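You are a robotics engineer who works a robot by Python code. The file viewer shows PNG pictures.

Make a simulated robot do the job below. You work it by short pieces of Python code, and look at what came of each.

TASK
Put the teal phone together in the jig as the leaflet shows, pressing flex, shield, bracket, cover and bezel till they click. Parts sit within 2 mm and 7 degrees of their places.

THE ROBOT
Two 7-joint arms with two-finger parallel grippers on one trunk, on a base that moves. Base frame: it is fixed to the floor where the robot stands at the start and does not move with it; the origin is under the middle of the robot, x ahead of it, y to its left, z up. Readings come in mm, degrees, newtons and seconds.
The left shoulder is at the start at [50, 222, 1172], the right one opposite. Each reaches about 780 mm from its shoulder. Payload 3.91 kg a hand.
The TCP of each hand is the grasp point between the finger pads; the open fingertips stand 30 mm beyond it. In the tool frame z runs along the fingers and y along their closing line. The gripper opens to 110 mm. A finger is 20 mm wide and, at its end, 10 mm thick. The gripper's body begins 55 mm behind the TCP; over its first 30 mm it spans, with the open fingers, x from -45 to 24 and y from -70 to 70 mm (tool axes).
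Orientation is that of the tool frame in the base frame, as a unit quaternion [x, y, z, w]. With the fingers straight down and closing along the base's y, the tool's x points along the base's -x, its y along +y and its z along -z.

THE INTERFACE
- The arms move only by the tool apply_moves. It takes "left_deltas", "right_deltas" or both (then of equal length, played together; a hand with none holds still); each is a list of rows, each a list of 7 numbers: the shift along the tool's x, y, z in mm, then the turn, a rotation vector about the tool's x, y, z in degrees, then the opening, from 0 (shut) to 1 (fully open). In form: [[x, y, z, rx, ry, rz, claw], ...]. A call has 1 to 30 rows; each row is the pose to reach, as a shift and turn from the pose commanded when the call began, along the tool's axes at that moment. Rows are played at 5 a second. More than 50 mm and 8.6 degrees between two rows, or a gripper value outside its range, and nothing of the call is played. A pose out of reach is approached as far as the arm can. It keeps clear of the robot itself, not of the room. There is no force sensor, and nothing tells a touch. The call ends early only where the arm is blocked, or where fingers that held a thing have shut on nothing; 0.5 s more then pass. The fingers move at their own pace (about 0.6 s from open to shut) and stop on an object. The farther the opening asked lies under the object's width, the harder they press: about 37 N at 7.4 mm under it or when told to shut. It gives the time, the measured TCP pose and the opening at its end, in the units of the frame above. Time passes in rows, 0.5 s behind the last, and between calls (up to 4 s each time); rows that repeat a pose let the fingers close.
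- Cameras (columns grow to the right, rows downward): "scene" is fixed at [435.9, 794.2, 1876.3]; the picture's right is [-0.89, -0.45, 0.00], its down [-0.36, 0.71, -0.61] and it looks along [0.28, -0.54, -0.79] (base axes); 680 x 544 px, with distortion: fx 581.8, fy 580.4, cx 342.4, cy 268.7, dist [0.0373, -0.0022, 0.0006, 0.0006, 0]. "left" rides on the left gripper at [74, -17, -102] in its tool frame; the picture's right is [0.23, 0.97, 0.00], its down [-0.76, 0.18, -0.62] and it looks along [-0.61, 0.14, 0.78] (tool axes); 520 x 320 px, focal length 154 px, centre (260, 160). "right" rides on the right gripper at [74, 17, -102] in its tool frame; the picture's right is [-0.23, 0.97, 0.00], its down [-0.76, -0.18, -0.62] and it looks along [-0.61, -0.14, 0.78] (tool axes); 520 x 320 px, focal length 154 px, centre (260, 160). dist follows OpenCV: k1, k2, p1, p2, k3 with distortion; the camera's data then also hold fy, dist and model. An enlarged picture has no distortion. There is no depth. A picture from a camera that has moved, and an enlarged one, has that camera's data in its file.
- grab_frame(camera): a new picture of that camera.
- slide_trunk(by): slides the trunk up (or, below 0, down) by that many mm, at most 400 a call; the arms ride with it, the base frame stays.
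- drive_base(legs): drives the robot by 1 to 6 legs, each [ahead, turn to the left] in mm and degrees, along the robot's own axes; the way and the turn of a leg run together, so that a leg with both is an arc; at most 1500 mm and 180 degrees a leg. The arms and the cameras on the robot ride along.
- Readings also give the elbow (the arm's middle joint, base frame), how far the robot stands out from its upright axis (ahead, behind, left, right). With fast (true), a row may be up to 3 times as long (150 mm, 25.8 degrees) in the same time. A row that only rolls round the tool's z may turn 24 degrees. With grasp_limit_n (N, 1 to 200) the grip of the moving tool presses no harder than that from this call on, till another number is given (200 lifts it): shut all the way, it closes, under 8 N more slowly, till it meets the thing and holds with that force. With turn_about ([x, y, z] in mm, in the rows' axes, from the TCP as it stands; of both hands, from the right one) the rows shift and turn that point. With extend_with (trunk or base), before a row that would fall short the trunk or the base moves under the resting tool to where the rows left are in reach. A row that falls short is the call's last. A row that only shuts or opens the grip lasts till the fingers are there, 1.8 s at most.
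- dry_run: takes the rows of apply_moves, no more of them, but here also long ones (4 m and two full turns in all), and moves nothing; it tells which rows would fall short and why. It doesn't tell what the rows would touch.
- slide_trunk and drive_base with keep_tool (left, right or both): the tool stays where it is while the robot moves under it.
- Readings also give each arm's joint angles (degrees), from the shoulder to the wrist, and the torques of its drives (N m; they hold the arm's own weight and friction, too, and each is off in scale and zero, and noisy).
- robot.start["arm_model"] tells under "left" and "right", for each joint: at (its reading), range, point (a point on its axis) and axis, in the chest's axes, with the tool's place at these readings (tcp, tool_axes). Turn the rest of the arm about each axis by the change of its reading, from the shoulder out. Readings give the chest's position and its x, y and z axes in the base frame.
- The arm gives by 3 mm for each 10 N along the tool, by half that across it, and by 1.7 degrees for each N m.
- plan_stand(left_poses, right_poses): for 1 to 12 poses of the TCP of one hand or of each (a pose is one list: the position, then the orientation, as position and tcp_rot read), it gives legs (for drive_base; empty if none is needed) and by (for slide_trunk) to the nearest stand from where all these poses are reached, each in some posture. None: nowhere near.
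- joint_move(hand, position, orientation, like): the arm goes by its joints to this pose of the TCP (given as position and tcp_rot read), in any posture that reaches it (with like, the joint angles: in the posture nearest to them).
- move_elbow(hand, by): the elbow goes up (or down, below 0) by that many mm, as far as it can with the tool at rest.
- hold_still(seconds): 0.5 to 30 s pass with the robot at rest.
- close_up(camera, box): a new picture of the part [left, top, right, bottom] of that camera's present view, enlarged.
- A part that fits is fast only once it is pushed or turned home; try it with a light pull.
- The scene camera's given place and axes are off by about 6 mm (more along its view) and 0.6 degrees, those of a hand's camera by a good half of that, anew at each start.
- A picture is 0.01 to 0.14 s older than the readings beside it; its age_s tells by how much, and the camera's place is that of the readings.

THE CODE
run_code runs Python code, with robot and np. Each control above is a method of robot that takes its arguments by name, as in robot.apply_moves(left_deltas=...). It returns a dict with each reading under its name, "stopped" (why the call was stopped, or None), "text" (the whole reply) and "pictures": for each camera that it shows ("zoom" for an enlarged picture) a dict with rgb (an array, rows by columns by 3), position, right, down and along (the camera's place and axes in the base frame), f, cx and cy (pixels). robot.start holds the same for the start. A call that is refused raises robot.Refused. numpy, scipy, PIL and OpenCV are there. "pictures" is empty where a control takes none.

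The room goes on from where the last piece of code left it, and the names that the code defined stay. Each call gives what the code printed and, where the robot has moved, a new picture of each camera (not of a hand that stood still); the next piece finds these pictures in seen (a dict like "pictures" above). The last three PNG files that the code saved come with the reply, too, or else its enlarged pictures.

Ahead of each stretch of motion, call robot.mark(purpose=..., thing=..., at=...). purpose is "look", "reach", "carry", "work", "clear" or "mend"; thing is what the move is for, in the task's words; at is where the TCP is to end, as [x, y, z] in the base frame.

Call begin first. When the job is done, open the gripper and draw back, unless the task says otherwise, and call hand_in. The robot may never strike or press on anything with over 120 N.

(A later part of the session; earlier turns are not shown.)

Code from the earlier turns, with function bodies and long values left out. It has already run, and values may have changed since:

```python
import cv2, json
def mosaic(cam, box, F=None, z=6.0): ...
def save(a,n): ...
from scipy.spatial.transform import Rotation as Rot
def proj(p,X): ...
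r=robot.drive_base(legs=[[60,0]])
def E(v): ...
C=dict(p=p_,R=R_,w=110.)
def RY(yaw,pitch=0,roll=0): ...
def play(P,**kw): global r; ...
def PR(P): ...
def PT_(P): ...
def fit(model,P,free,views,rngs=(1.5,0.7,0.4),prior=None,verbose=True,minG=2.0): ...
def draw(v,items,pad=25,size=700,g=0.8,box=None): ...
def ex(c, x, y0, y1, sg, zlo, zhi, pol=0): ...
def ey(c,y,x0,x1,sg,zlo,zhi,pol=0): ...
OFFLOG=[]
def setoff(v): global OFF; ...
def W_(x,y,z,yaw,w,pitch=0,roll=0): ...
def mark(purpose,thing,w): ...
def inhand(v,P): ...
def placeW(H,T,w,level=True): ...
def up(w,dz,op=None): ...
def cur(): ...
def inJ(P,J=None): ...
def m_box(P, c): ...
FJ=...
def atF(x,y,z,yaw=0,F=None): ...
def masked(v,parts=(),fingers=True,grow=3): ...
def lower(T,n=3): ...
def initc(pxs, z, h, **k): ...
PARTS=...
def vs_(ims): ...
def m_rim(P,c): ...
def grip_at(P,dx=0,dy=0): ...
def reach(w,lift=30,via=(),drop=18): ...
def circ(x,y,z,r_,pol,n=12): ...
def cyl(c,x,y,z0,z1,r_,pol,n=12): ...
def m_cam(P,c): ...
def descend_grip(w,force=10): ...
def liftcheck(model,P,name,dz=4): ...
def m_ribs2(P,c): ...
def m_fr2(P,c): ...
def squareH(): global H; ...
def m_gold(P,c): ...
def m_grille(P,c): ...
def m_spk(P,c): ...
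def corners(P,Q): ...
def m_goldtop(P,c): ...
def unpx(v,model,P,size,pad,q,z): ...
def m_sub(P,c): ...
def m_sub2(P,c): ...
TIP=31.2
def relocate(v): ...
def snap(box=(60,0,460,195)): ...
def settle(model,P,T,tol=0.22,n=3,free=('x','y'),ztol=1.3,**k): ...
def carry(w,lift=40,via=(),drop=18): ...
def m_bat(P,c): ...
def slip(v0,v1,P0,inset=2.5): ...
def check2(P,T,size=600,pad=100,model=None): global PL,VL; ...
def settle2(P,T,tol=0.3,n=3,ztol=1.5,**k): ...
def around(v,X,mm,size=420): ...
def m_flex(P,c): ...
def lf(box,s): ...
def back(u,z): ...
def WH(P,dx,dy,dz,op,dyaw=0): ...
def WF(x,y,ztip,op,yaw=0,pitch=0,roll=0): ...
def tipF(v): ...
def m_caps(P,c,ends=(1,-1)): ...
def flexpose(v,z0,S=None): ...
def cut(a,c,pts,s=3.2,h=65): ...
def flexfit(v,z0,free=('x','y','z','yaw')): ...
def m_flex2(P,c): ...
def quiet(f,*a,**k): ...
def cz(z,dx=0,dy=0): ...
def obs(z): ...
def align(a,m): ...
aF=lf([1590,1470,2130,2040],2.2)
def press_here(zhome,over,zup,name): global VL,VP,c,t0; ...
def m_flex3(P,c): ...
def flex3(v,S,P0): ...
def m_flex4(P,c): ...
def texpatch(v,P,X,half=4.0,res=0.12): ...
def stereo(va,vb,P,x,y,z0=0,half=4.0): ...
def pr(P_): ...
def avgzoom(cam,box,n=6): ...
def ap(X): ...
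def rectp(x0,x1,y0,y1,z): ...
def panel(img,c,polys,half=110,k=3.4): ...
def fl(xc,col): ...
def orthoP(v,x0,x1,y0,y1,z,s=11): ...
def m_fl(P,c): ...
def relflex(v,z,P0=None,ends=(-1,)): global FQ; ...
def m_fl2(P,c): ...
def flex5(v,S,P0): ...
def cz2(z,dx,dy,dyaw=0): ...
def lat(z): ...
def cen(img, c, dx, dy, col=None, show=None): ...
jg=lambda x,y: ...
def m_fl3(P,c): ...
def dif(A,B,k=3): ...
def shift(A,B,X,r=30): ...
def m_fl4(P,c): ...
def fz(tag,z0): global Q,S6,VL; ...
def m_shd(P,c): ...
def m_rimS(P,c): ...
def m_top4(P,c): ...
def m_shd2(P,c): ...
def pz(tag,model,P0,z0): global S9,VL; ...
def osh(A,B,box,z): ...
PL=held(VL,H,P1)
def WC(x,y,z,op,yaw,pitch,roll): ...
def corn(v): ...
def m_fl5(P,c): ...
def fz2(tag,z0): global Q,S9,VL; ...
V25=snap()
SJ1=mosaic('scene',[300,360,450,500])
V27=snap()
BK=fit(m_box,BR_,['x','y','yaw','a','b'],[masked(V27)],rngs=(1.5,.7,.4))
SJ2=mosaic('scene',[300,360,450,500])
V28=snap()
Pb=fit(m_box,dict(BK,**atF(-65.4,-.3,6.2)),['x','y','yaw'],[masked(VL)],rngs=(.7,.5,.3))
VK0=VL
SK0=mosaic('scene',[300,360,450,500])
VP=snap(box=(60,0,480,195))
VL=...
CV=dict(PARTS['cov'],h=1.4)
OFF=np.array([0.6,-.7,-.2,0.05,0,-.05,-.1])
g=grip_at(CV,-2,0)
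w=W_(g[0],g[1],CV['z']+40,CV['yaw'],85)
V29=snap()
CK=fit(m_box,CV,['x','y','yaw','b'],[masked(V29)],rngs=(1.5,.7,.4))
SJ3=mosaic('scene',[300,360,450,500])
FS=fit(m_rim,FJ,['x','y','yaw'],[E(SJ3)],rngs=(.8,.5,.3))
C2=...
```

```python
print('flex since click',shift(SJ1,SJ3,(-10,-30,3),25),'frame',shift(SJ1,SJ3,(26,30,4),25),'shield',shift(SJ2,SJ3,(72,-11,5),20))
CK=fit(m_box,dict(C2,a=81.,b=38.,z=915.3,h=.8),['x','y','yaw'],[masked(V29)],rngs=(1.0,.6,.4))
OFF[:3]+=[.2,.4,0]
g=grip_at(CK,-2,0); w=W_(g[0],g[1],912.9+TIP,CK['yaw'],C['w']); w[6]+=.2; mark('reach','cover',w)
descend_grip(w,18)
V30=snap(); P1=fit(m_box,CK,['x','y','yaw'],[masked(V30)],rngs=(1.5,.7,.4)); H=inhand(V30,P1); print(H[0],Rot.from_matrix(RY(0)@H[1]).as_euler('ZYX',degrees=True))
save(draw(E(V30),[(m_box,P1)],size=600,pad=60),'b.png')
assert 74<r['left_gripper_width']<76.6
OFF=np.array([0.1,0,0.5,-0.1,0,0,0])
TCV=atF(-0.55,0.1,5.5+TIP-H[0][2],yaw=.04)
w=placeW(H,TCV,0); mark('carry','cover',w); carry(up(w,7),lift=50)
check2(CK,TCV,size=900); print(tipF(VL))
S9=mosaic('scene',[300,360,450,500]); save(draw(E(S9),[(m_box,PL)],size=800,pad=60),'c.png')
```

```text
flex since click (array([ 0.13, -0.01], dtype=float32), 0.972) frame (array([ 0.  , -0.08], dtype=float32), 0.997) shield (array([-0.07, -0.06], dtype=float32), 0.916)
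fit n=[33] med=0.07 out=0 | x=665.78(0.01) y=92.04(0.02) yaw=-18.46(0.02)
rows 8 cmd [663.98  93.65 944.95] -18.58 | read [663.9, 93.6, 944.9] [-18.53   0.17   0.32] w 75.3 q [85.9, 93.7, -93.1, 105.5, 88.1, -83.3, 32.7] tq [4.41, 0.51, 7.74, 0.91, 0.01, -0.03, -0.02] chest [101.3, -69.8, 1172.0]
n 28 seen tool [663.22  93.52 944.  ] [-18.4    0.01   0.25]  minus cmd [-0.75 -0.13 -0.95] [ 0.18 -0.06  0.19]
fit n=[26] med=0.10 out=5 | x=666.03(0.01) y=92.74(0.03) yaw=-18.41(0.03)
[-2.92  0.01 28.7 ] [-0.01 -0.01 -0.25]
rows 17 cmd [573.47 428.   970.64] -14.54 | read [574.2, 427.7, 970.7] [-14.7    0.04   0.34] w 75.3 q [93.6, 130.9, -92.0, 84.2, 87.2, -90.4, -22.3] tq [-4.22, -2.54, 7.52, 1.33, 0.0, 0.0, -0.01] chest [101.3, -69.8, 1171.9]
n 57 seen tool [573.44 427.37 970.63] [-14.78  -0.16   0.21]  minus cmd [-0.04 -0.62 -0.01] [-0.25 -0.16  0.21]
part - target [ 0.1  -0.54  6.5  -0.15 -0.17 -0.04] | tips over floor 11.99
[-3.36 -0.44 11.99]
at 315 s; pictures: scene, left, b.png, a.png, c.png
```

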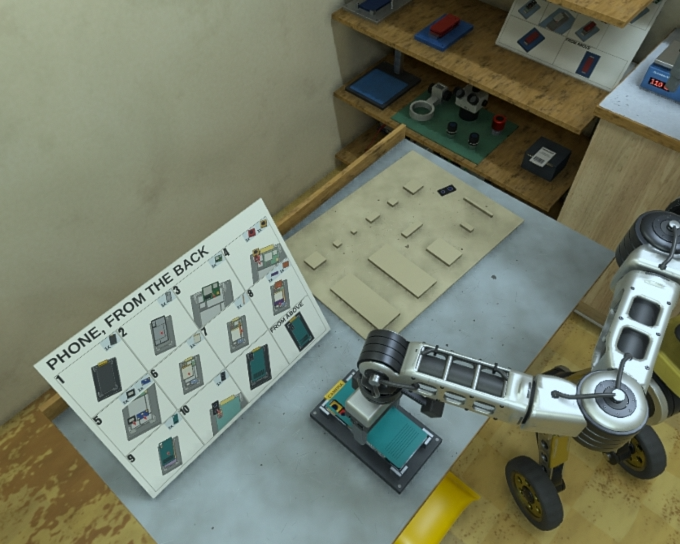

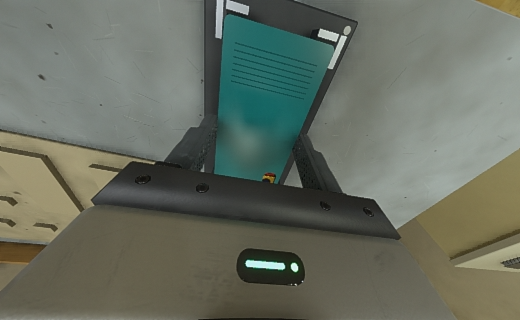

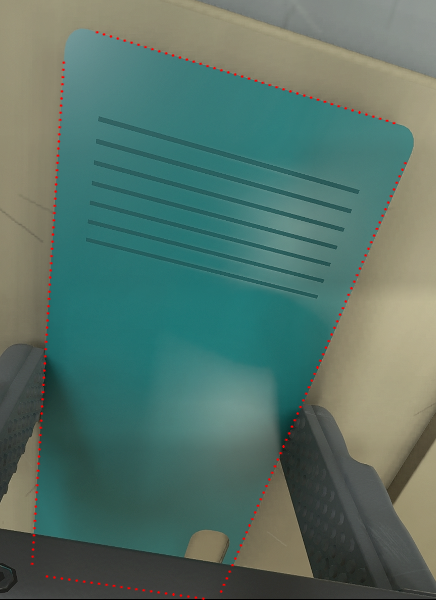

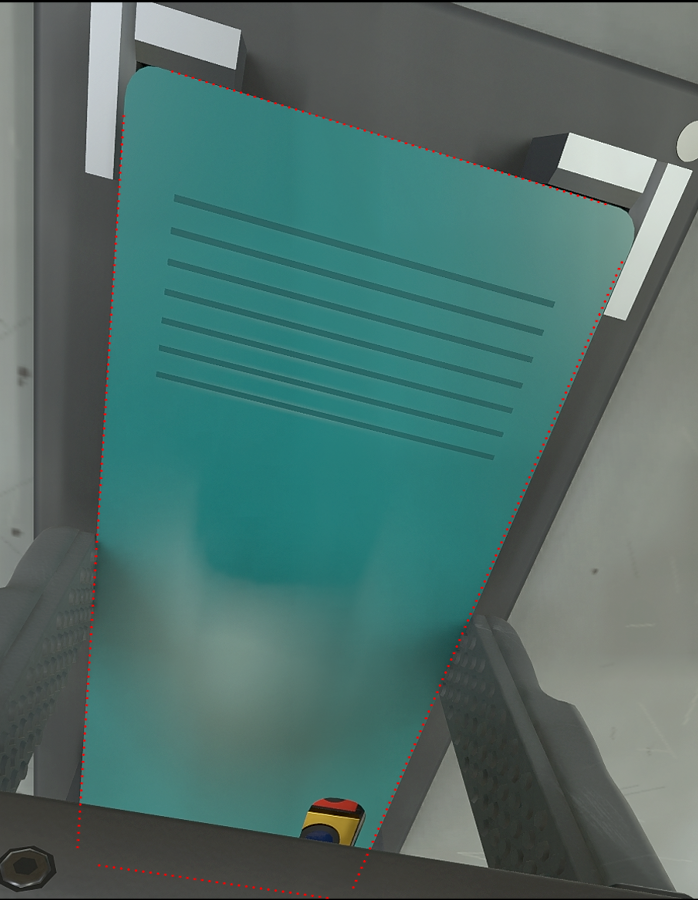

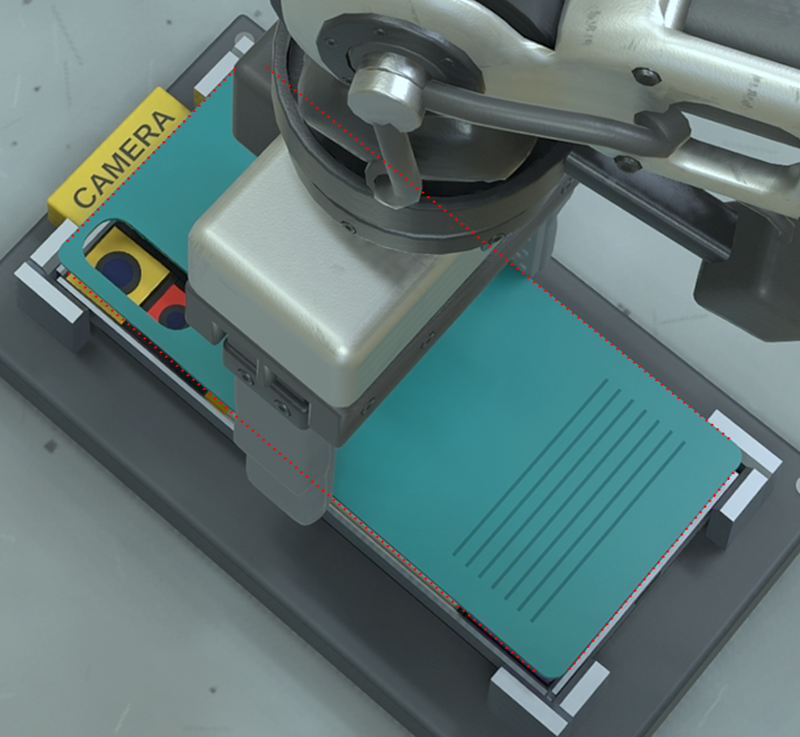

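```python
P3=fit(m_box,PL,['x','y','yaw'],[masked(VL)],rngs=(1.0,.6,.4)); print(inJ(P3,TCV))
w,P=lower(TCV,4); c=cur()
for q in P: q[:2]=c[:2]+.7*(q[:2]-c[:2])
play(P); check2(CK,TCV,size=600); e=inJ(PL,TCV)
if abs(e[0])<.7 and abs(e[1])<.7 and e[2]<1:
    c=cur(); t0=tipF(VL); w=up(cz(9.6,-.6-t0[0],.1-t0[1]),0,20); w[6]-=.2; mark('clear','cover',w)
    play([up(c,0,82),up(c,0,82),up(c,2,82),up(c,5.5,82),up(c,6.5,20),up((c+w)/2,4,20),up(w,1.2),up(w,.3),w],grasp_limit_n=200)
    VL=snap(box=(60,0,480,195)); setoff(VL); print(tipF(VL))
    Pc=fit(m_box,dict(CK,**atF(-.55,0.1,7.7)),['x','y','z','yaw'],[masked(VL)],rngs=(1.2,.6,.4)); print(inJ(Pc,FJ))
    VC0=VL; SC0=mosaic('scene',[300,360,450,500])
    save(draw(E(VL),[(m_box,Pc)],size=800,pad=90),'a.png'); save(draw(E(SC0),[(m_box,Pc)],size=800,pad=60),'b.png')
```

```text
fit n=[26] med=0.28 out=2 | x=576.26(0.01) y=426.89(0.02) yaw=-14.79(0.03)
[-0.04 -0.41  6.5  -0.15 -0.17 -0.04]
rows 4 cmd [573.5  428.38 964.14] -14.39 | read [574.1, 428.5, 965.0] [-14.25   0.16   0.33] w 75.3 q [94.0, 130.7, -93.1, 83.8, 87.2, -89.6, -22.1] tq [-3.97, -2.63, 7.63, 0.86, 0.01, -0.01, -0.04] chest [101.3, -69.8, 1171.9]
n 56 seen tool [573.97 428.32 964.69] [-14.3   -0.13   0.17]  minus cmd [ 0.47 -0.07  0.54] [ 0.09 -0.13  0.17]
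part - target [ 0.36  0.51  0.55  0.34 -0.14 -0.08] | tips over floor 6.05
rows 9 cmd [575.79 427.28 967.7 ] -14.39 | read [576.9, 427.2, 968.9] [-14.25   0.16   0.33] w 20.1 q [93.6, 130.4, -92.4, 83.5, 87.4, -90.0, -21.9] tq [-3.97, -2.36, 7.62, 1.17, -0.01, 0.0, -0.03] chest [101.3, -69.7, 1171.9]
n 80 seen tool [575.89 427.73 968.26] [-14.28  -0.12   0.14]  minus cmd [0.1  0.45 0.56] [ 0.11 -0.12  0.34]
[-1.1   0.49  9.62]
fit n=[25] med=0.10 out=0 | x=576.81(0.01) y=427.41(0.03) z=935.18(0.07) yaw=-14.40(0.03)
[-0.19  0.33  7.74  0.29  0.    0.  ]
at 318 s; pictures: scene, left, a.png, b.png
```

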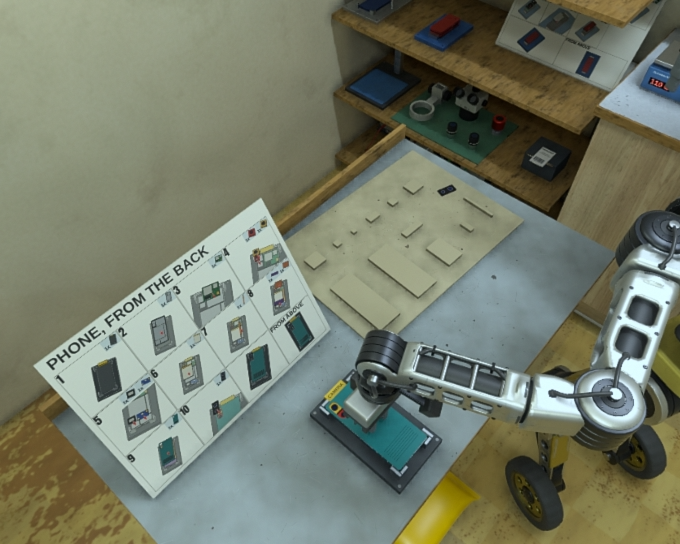

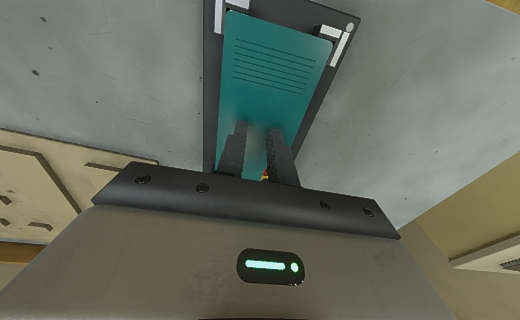

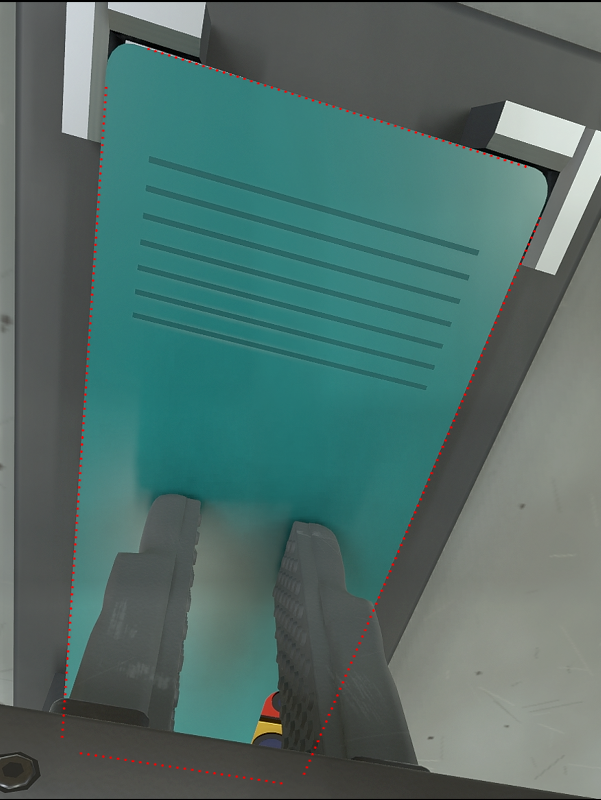

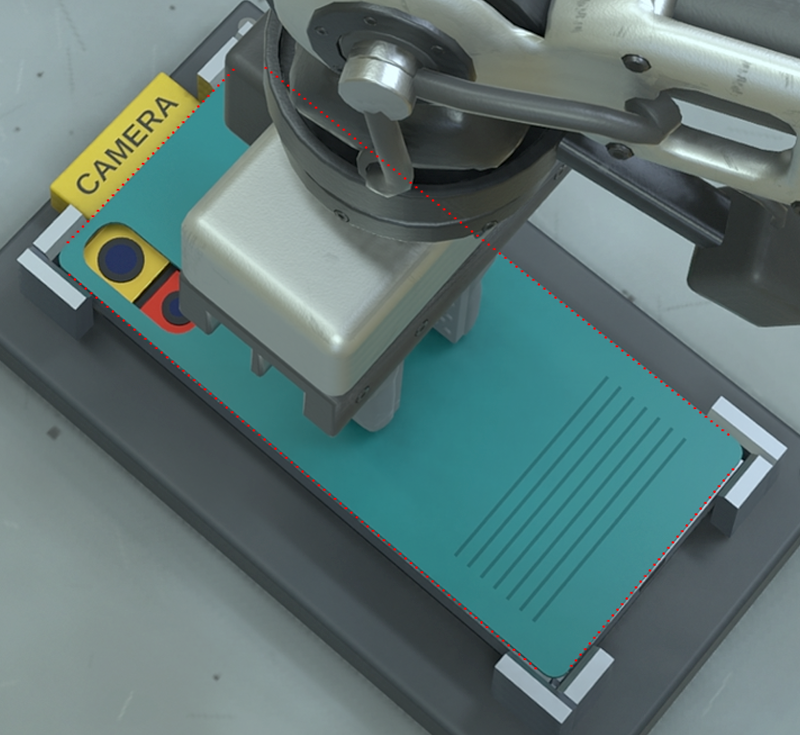

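```python
c=cur(); t0=tipF(VL); mark('work','cover',cz(6.0))
play([cz(z,-.1,-.1) for z in (8.3,7.0,5.2,2.8,.2,-2.4,-5,-5)])
VP=snap(box=(60,0,480,195)); print(tipF(VP))
Pc1=fit(m_box,dict(Pc,z=FJ['z']+6.9),['x','y','z','yaw'],[masked(VP)],rngs=(1.2,.6,.4)); print('pressed',inJ(Pc1,FJ))
if inJ(Pc1,FJ)[2]<6.7:
    play([cz(z,-.1,-.1) for z in (-1.5,2,5,7.3,9.6)])
    VL=snap(box=(60,0,480,195)); print(tipF(VL)); S9=mosaic('scene',[300,360,450,500])
    Pc2=fit(m_box,dict(Pc,z=FJ['z']+6.9),['x','y','z','yaw'],[masked(VL)],rngs=(1.2,.6,.4)); print('released',inJ(Pc2,FJ))
    save(draw(E(VL),[(m_box,Pc2)],size=700,pad=90),'a.png'); save(dif(S9,SC0,2),'b.png')
else: save(draw(E(VP),[(m_box,Pc1)],size=700,pad=90),'a.png')
```

```text
rows 8 cmd [575.67 427.2  953.08] -14.39 | read [575.9, 428.3, 966.2] [-14.25  -0.34   0.04] w 20.2 q [94.1, 130.3, -93.5, 83.0, 87.6, -89.0, -22.3] tq [-3.79, -3.03, -1.88, 1.33, 0.55, 0.06, -0.04] chest [99.6, -69.9, 1171.5]
n 79 seen tool [575.11 427.17 964.51] [-14.23  -0.52  -0.1 ]  minus cmd [-0.56 -0.04 11.43] [ 0.16 -0.52  0.1 ]
[-1.49 -0.38  5.87]
fit n=[25] med=0.17 out=3 | x=576.84(0.01) y=427.32(0.03) z=933.77(0.06) yaw=-14.35(0.03)
pressed [-0.14  0.26  6.32  0.33  0.    0.  ]
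rows 5 cmd [575.67 427.2  967.68] -14.39 | read [576.7, 428.7, 969.2] [-14.25   0.06  -0.47] w 20.0 q [93.4, 130.3, -92.4, 83.1, 88.1, -90.1, -22.3] tq [-4.45, -1.78, 7.64, 1.14, 0.08, -0.07, -0.05] chest [100.6, -68.9, 1172.4]
n 78 seen tool [575.22 427.53 968.3 ] [-14.28  -0.13  -0.49]  minus cmd [-0.45  0.33  0.62] [ 0.11 -0.13 -0.29]
[-1.68 -0.21  9.66]
fit n=[25] med=0.21 out=3 | x=576.85(0.02) y=427.33(0.03) z=933.99(0.06) yaw=-14.33(0.04)
released [-0.13  0.26  6.55  0.35  0.    0.  ]
at 321 s; pictures: scene, a.png, b.png
```

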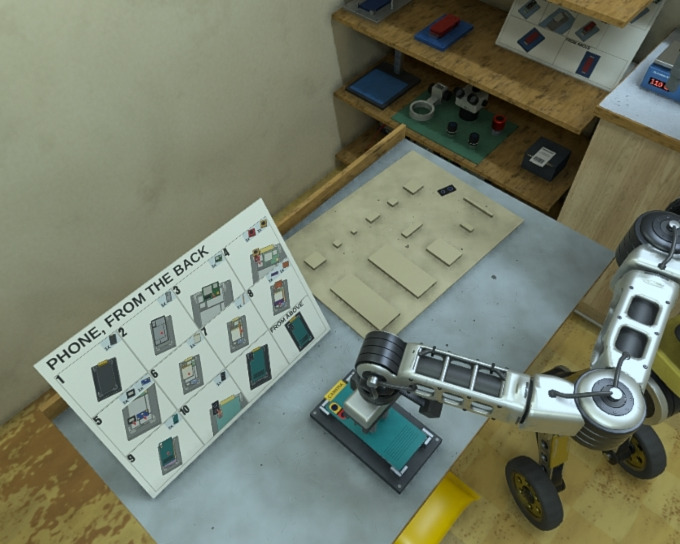

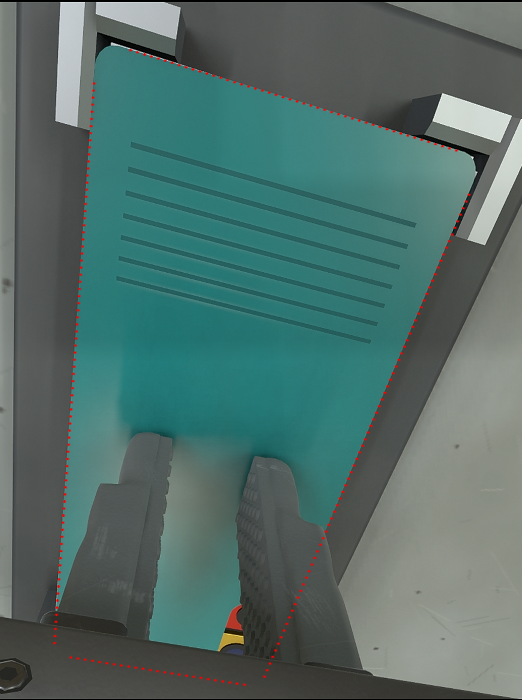

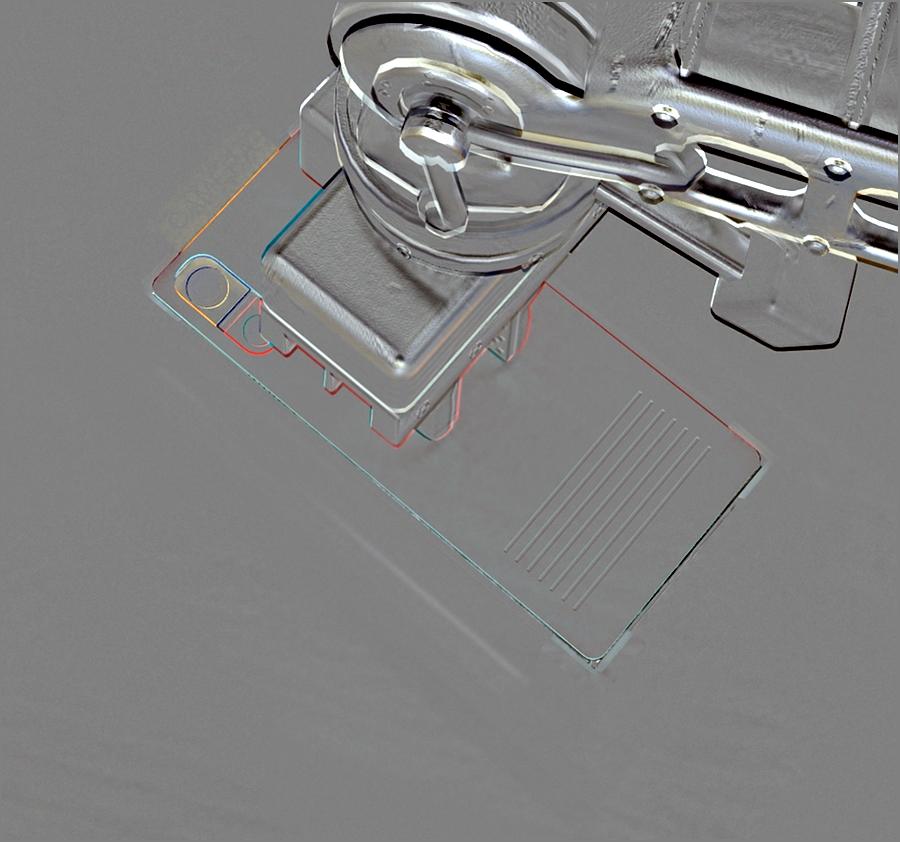

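```python
BZ=dict(PARTS['bez'],h=2.0)
print([(round(C_['yaw']),C_['p'].round(),o_.round(2)) for C_,o_ in OFFLOG if C_['p'][1]<-50])
OFF=np.array([0.4,-.3,-.6,0.05,0,0,0])
g=grip_at(BZ,-4,0); w=W_(g[0],g[1],BZ['z']+42,BZ['yaw'],29); mark('reach','bezel',w)
reach(w,lift=28,drop=22)
V31=snap(); setoff(V31)
BZ1=fit(m_box,BZ,['x','y','yaw','a','b'],[masked(V31)],rngs=(1.5,.7,.4))
save(draw(E(V31),[(m_box,BZ1)],size=700,pad=80),'a.png')
SJ4=mosaic('scene',[300,360,450,500]); Pc3=fit(m_box,dict(Pc2,h=1.2),['x','y','yaw'],[E(SJ4)],rngs=(.8,.5,.3)); print('cover by scene',inJ(Pc3,FJ)); save(SJ4['rgb'],'b.png')
save(aF,'c.png')
```

```text
[(-64, array([567., -59., 951.]), array([ 1.19, -1.97, -1.08,  0.05,  0.  , -0.01, -0.01])), (-48, array([ 747., -222.,  951.]), array([ 1.5 , -0.36, -0.45, -0.06,  0.  ,  0.06, -0.18])), (-168, array([616., -67., 950.]), array([ 0.77, -1.64, -1.07, -0.23,  0.  , -0.03, -0.43])), (-168, array([616., -66., 936.]), array([ 1.19, -1.07,  1.11, -0.08,  0.  ,  0.13, -0.37])), (-19, array([ 746., -139.,  958.]), array([ 0.33, -0.06, -0.9 , -0.21,  0.  ,  0.05,  0.26])), (-18, array([ 746., -140.,  945.]), array([-0.04,  0.2 , -1.32, -0.03,  0.  ,  0.02, -0.13]))]
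rows 20 cmd [ 674.14 -163.42  950.79] -124.25 | read [675.4, -164.2, 951.4] [-124.31   -0.05    0.1 ] w 29.3 q [87.7, 49.6, -92.2, 84.3, 88.9, -86.0, -50.6] tq [11.3, 0.15, 7.59, 1.28, -0.04, 0.04, 0.0] chest [100.6, -68.8, 1172.4]
n 34 seen tool [ 675.64 -164.75  951.  ] [-124.44   -0.25    0.05]  minus cmd [ 1.5  -1.34  0.21] [-0.19 -0.25  0.05]
fit n=[22] med=0.04 out=0 | x=672.23(0.02) y=-167.07(0.03) yaw=-124.26(0.10) a=21.11(0.03) b=10.00(0.02)
fit n=[43] med=0.43 out=2 | x=576.69(0.04) y=427.39(0.04) yaw=-14.18(0.05)
cover by scene [-0.3   0.29  6.55  0.51  0.    0.  ]
at 326 s; pictures: scene, left, a.png, b.png, c.png
```

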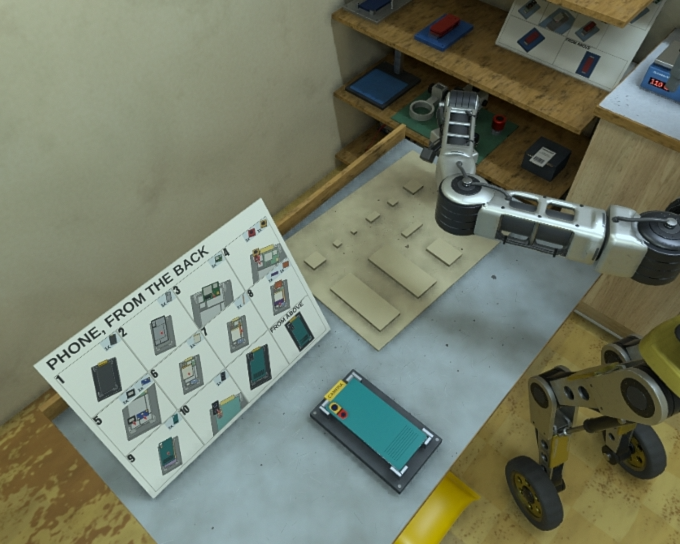

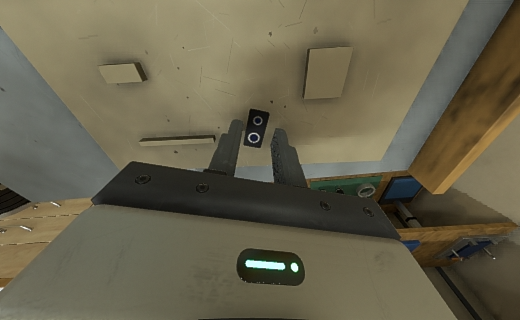

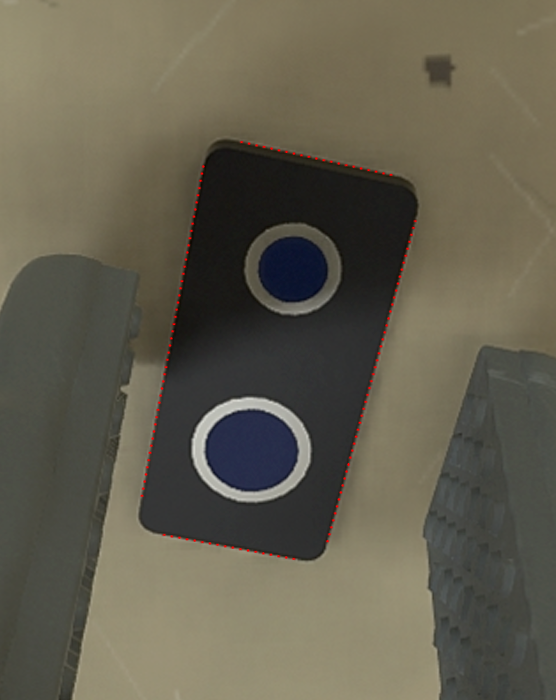

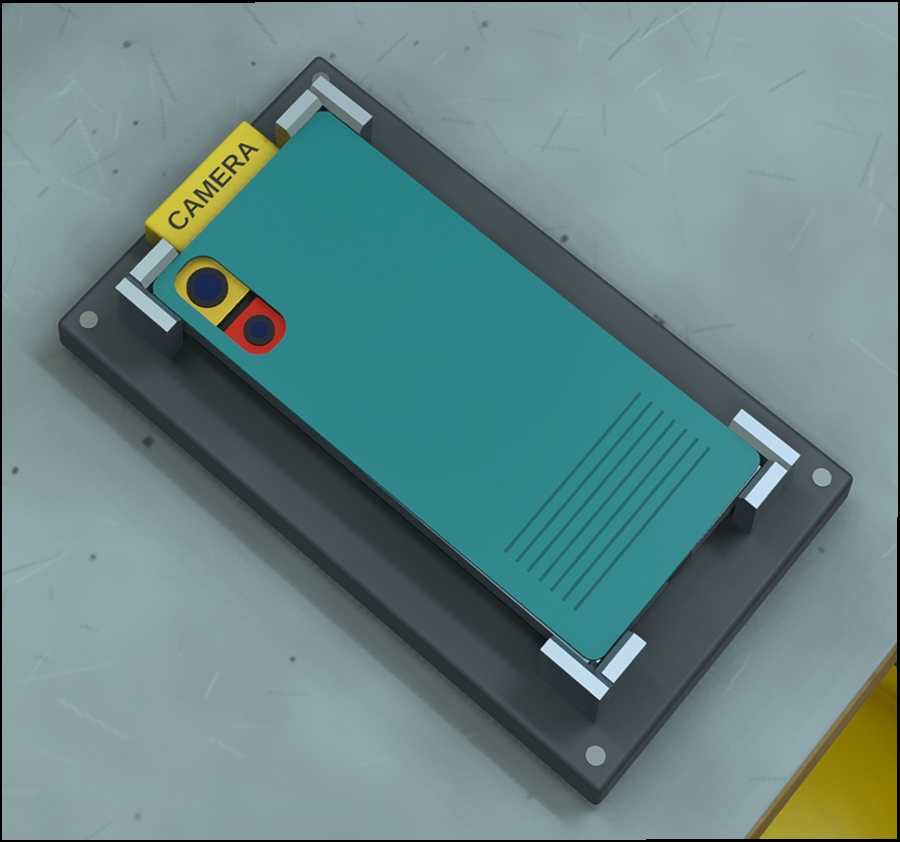

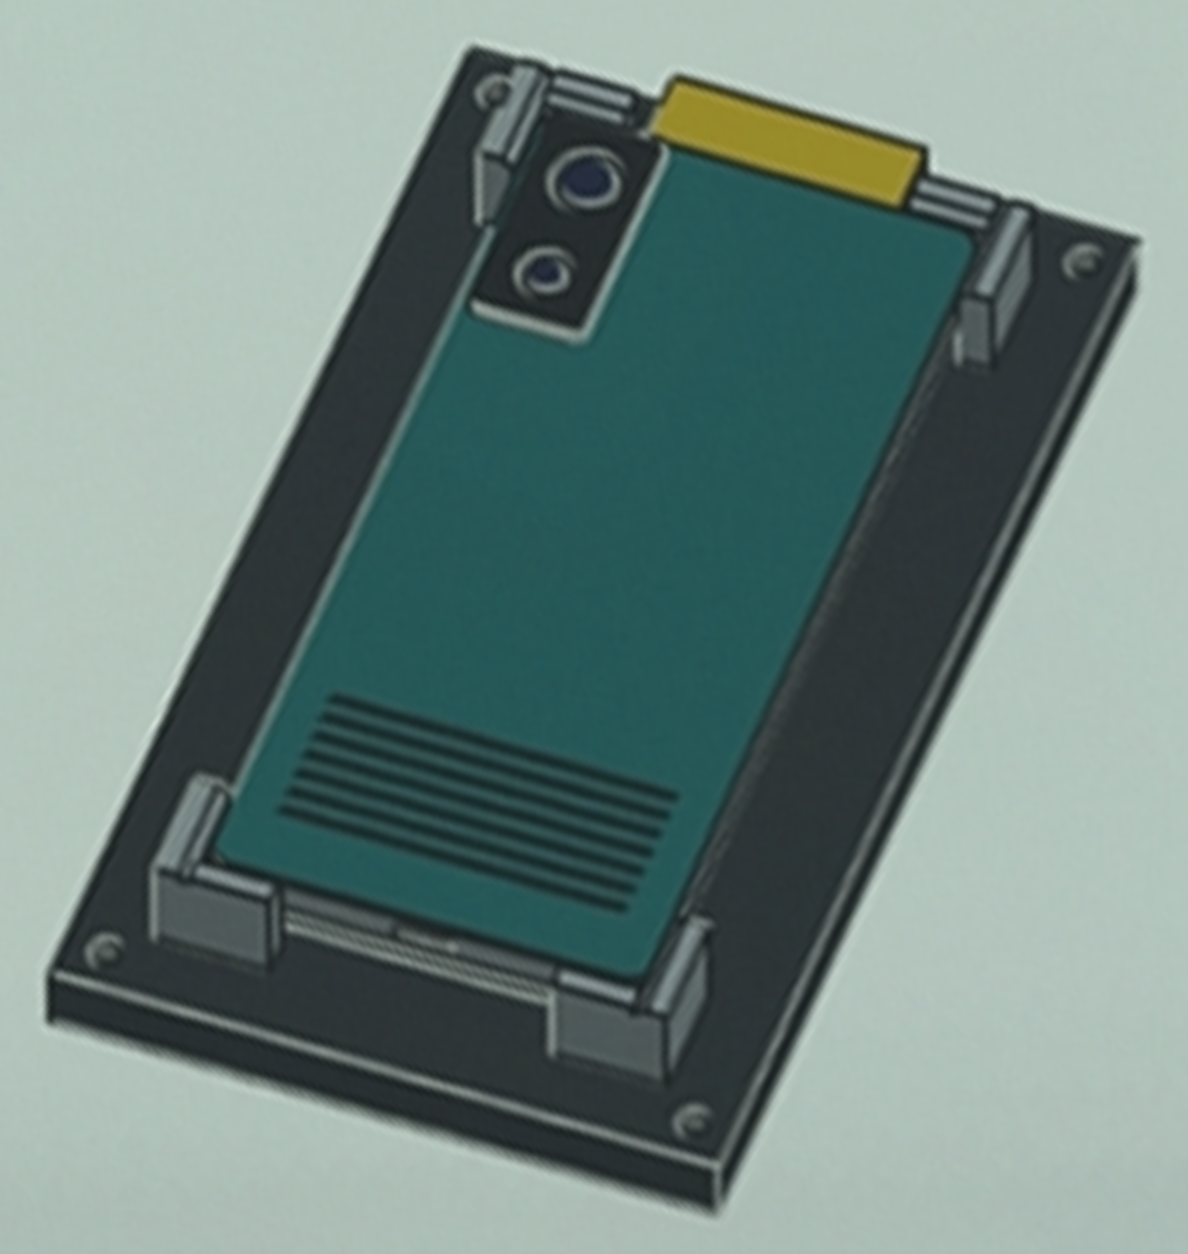

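```python
CVJ=dict(Pc2,**atF(-.2,.27,6.5,yaw=.38))
def m_win(P,c): return [ex(c,s*P['a'],-1.5,1.5,s,0,0,[-1,0,.5]) for s in (1,-1)]+[ey(c,s*P['b'],x0,x0+7,s,0,0,[-1,0,.5]) for s in (1,-1) for x0 in (-11,4)]
WN=fit(m_win,dict(atF(59,26,0,F=CVJ),a=19.,b=8.),['x','y','a','b'],[E(SJ4)],rngs=(1.5,.7,.4)); print('window in cover',inJ(WN,CVJ))
OFF[:3]+=[-.3,.3,0]
g=grip_at(BZ1,-4,0); w=W_(g[0],g[1],906.4+TIP,BZ1['yaw'],C['w']); mark('reach','bezel',w)
descend_grip(w,10)
V32=snap(); P1=fit(m_box,BZ1,['x','y','yaw'],[masked(V32)],rngs=(1.5,.7,.4)); H=inhand(V32,P1); print(H[0],Rot.from_matrix(RY(0)@H[1]).as_euler('ZYX',degrees=True))
save(draw(E(V32),[(m_box,P1)],size=600,pad=60),'b.png')
```

```text
fit n=[6] med=0.01 out=0 | x=641.03(0.08) y=437.86(0.07) a=17.79(0.08) b=7.31(0.07)
window in cover [59.66 26.06  0.    0.    0.    0.  ]
rows 8 cmd [ 673.29 -162.73  937.39] -124.07 | read [673.5, -163.2, 937.2] [-124.21    0.      0.  ] w 19.5 q [87.7, 49.8, -94.8, 84.5, 89.1, -83.4, -50.3] tq [11.04, 0.04, 7.49, 0.92, -0.01, -0.03, -0.02] chest [100.7, -68.9, 1172.7]
n 32 seen tool [ 674.55 -162.88  937.41] [-124.24   -0.18   -0.04]  minus cmd [ 1.26 -0.15  0.02] [-0.16 -0.43  0.01]
fit n=[8] med=0.02 out=0 | x=671.80(0.09) y=-166.74(0.06) yaw=-124.14(0.40)
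[-4.63 -0.08 29.24] [0.1  0.18 0.04]
at 328 s; pictures: scene, left, b.png
```

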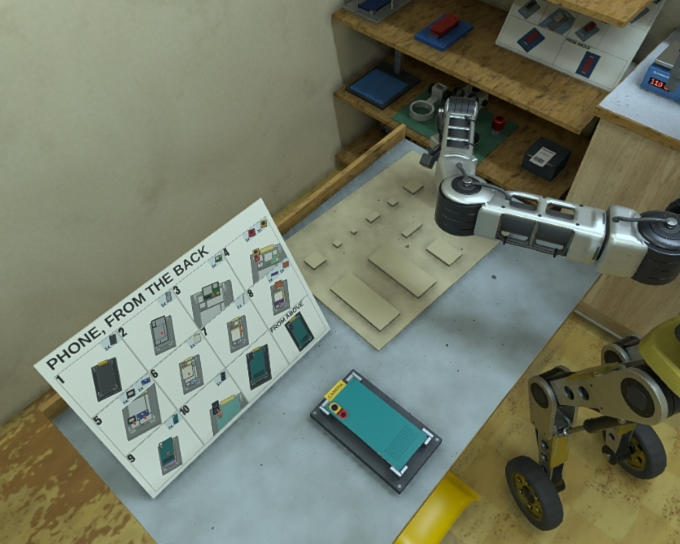

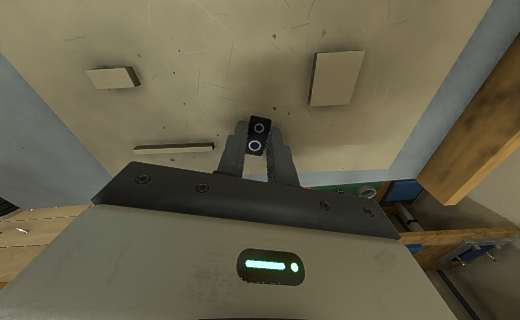

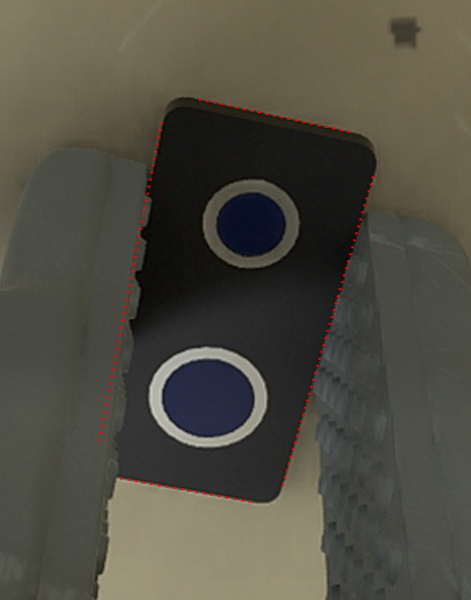

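```python
def orthoQ(v,P,x0,x1,y0,y1,z,s=20):
    xs=np.arange(x0,x1,1/s); ys=np.arange(y1,y0,-1/s); X,Y=np.meshgrid(xs,ys)
    Pw=np.stack([X,Y,np.full_like(X,z)],-1).reshape(-1,3)@PR(P).T+PT_(P)
    u=proj(E(v),Pw).reshape(*X.shape,2).astype(np.float32); return cv2.remap(v['rgb'],u[...,0],u[...,1],cv2.INTER_CUBIC),X,Y
im,X,Y=orthoQ(V31,BZ1,-23,23,-12,12,0.3); b_=(im[...,2].astype(int)-im[...,0])>20
for sg in (1,-1): m_=b_&(X*sg>0); print('lens',X[m_].mean().round(2),Y[m_].mean().round(2))
im2,X,Y=orthoQ(SJ4,CVJ,35,85,10,42,0); m_=~((im2[...,1].astype(int)-im2[...,0])>25)&(X>39)&(X<79.5)&(Y>16)&(Y<35.5); print('window',X[m_].mean().round(2),Y[m_].mean().round(2))
top=lf([2410,1520,2750,2050],3); g_=top.astype(int)
teal=((g_[...,1]-g_[...,0])>25)&(g_[...,0]<90); yy,xx=np.nonzero(teal)
col=teal[:,int(np.percentile(xx,75))]; y0,y1=np.nonzero(col)[0][[0,-1]]; row=teal[int(np.median(yy))]; x0,x1=np.nonzero(row)[0][[0,-1]]
sc_=((y1-y0)-(x1-x0))/(162-76); print(y0,y1,x0,x1,sc_)
bl=((g_[...,2]-g_[...,1])>12)&(g_[...,0]<80); n,lab,st,cen_=cv2.connectedComponentsWithStats(bl.astype(np.uint8))
for j in np.argsort(-st[1:,4])[:2]+1: print('leaflet lens',((y0+y1)/2-cen_[j][1])/sc_,((x0+x1)/2-cen_[j][0])/sc_,st[j,4])
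save(top,'a.png'); save(im2,'b.png')
```

```text
lens 8.99 -0.02
lens -11.06 0.03
window 59.67 25.93
210 1366 236 785 7.058139534883721
leaflet lens 69.25818805478374 26.90834952092913 1608
leaflet lens 48.86286211428466 27.11428465653518 445
at 328 s; pictures: a.png, b.png
```

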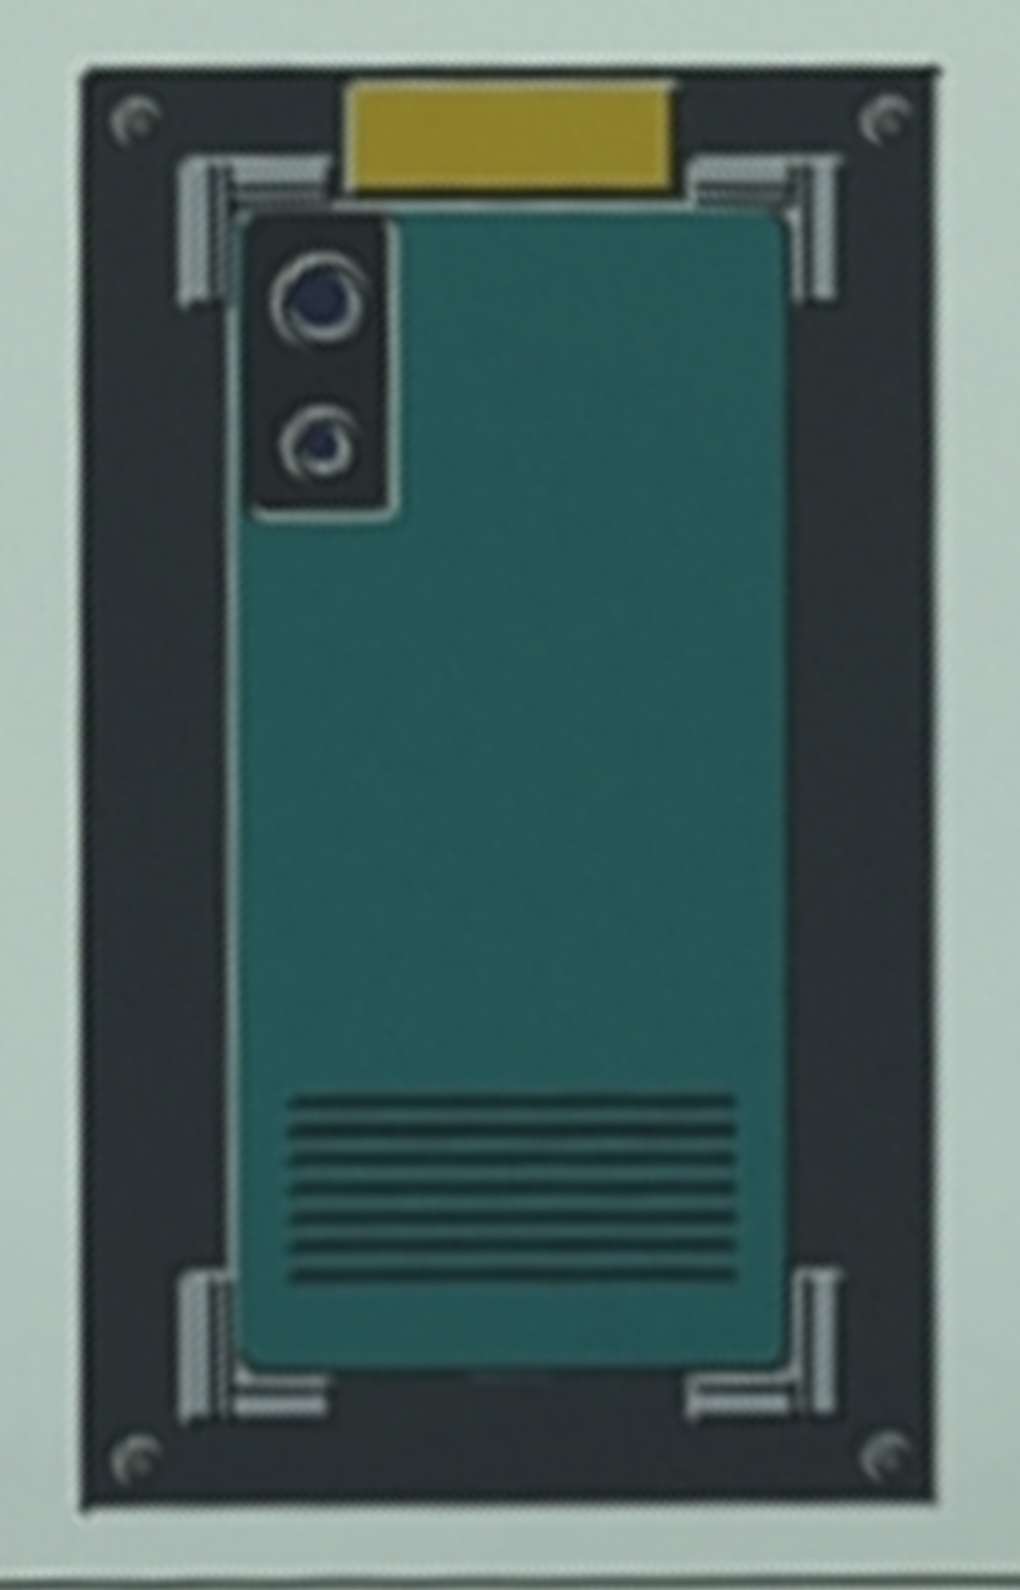

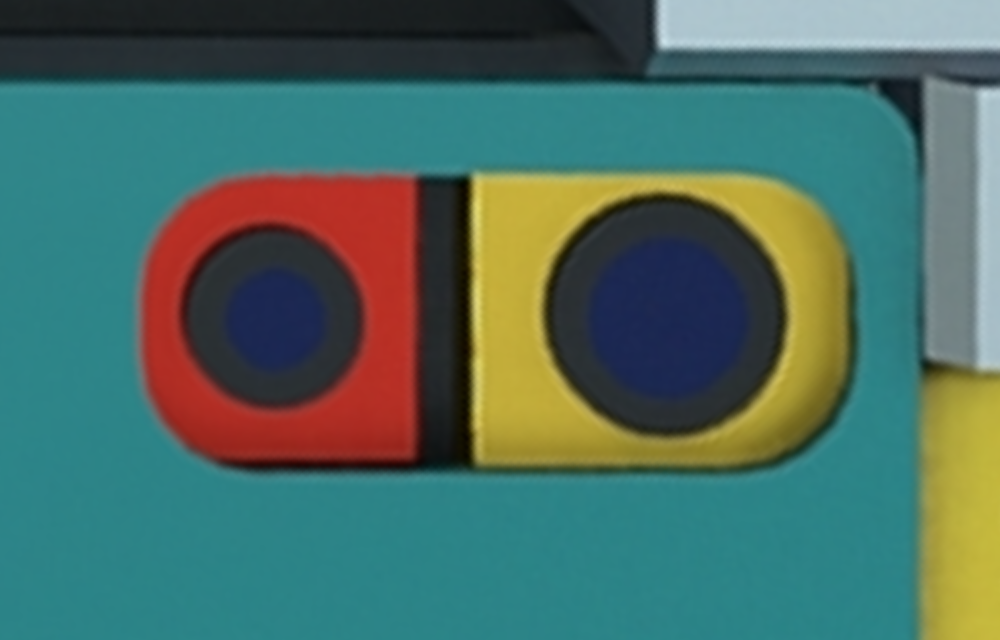

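```python
OFF=np.array([0.2,0,0.5,-0.1,0,-.05,0.05])
TBZ=atF(59.6,26,10.4-6.5,F=CVJ); TBZ['near']=-15
w=placeW(H,TBZ,0); mark('carry','bezel',w); carry(up(w,5),lift=55)
check2(BZ1,TBZ,size=700); print(tipF(VL))
S9=mosaic('scene',[300,360,450,500]); save(draw(E(S9),[(m_box,PL)],size=500,pad=80),'b.png')
```

```text
rows 24 cmd [636.29 439.05 971.58] -14.3 | read [635.5, 440.5, 971.6] [-14.25   0.18  -0.37] w 19.5 q [94.2, 117.3, -93.0, 65.6, 88.0, -90.2, -26.9] tq [-2.12, -2.62, 6.93, 1.24, 0.0, 0.01, -0.04] chest [99.9, -69.8, 1171.4]
n 85 seen tool [635.6  439.86 971.23] [-14.32   0.14  -0.3 ]  minus cmd [-0.69  0.82 -0.34] [-0.02  0.09 -0.25]
part - target [-1.13  0.43  4.15  0.08  0.32 -0.26] | tips over floor 12.59
[53.45 27.12 12.59]
at 333 s; pictures: scene, left, a.png, b.png
```

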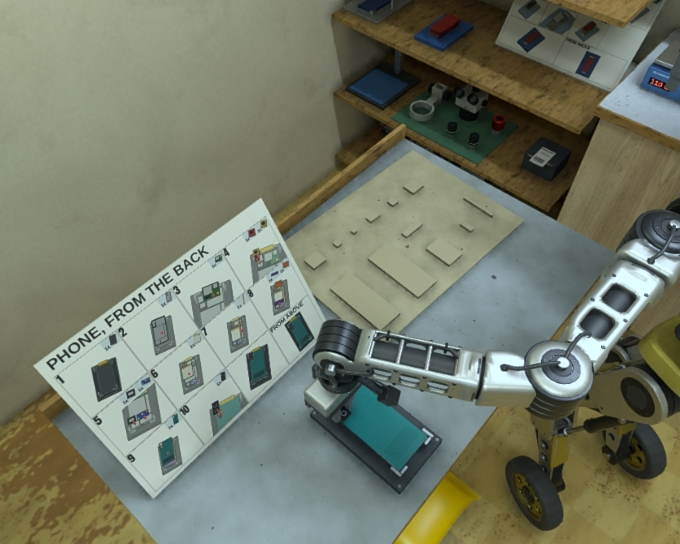

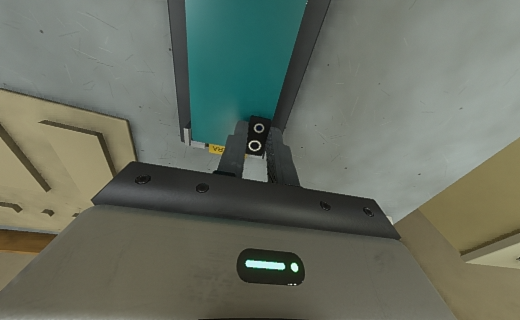

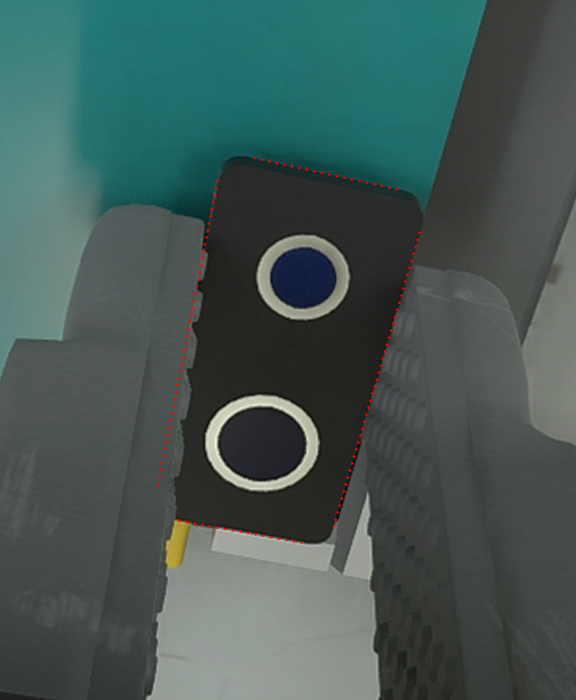

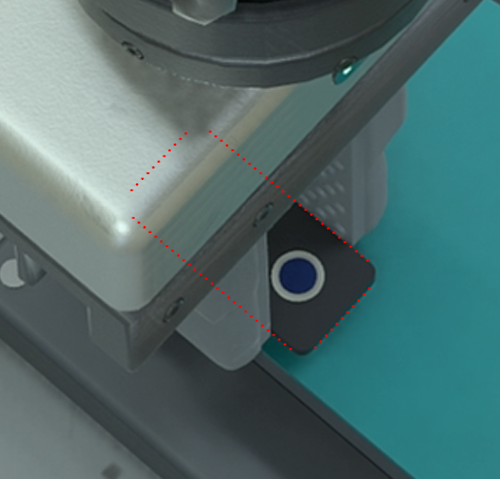

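```python
w,P=lower(TBZ,3); c=cur()
for q in P: q[:2]=c[:2]+.75*(q[:2]-c[:2]); q[3]=c[3]
play(P); check2(BZ1,TBZ,size=600); e=inJ(PL,TBZ)
if -.6<e[0]<.6 and abs(e[1])<.7 and e[2]<1.2:
    c=cur(); t0=tipF(VL); tz=inJ(TBZ,FJ); w=up(cz(12,tz[0]-t0[0],tz[1]-t0[1]),0,0); w[6]+=.25; mark('clear','bezel',w)
    play([up(c,0,26),up(c,0,26),up(c,2,26),up(c,5.5,26),up(c,6.5,0),up((c+w)/2,4,0),up(w,1.2),up(w,.3),w],grasp_limit_n=30)
    VL=snap(box=(60,0,480,195)); setoff(VL); print(tipF(VL))
    Pz=fit(m_box,dict(BZ1,**dict(TBZ,z=FJ['z']+9.8)),['x','y','yaw'],[masked(VL)],rngs=(1.2,.6,.4),prior={'yaw':.5}); print(inJ(Pz,CVJ))
    VZ0=VL; SZ0=mosaic('scene',[300,360,450,500])
    save(draw(E(VL),[(m_box,Pz)],size=700,pad=90),'a.png'); save(draw(E(SZ0),[(m_box,Pz)],size=600,pad=60),'b.png')
```

```text
rows 3 cmd [637.03 438.53 967.43] -14.3 | read [637.9, 440.3, 968.9] [-14.36   0.18  -0.37] w 19.5 q [95.4, 117.2, -93.5, 65.6, 87.3, -90.4, -26.8] tq [-2.55, -2.83, 7.05, 1.29, 0.05, 0.09, -0.04] chest [100.7, -69.8, 1171.7]
n 79 seen tool [636.7  438.78 967.88] [-14.36   0.1   -0.27]  minus cmd [-0.34  0.25  0.45] [-0.06  0.05 -0.22]
part - target [ 0.22 -0.34  0.8   0.04  0.28 -0.23] | tips over floor 9.24
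rows 9 cmd [641.38 437.69 970.19] -14.3 | read [641.8, 438.0, 972.1] [-14.36  -0.2    0.26] w 0.0 q [95.1, 116.9, -93.0, 65.7, 87.1, -90.3, -26.4] tq [-1.69, -3.41, 6.72, 0.9, 0.07, 0.01, -0.06] chest [100.5, -69.8, 1171.8]
n 92 seen tool [640.13 437.4  970.77] [-14.34  -0.24   0.11]  minus cmd [-1.25 -0.29  0.58] [-0.04 -0.29 -0.09]
[58.66 26.11 12.13]
fit n=[8] med=0.04 out=0 | x=640.01(0.04) y=437.85(0.08) yaw=-14.32(0.31)
[58.67 25.8   3.3  -0.01  0.    0.  ]
at 337 s; pictures: scene, left, a.png, b.png
```

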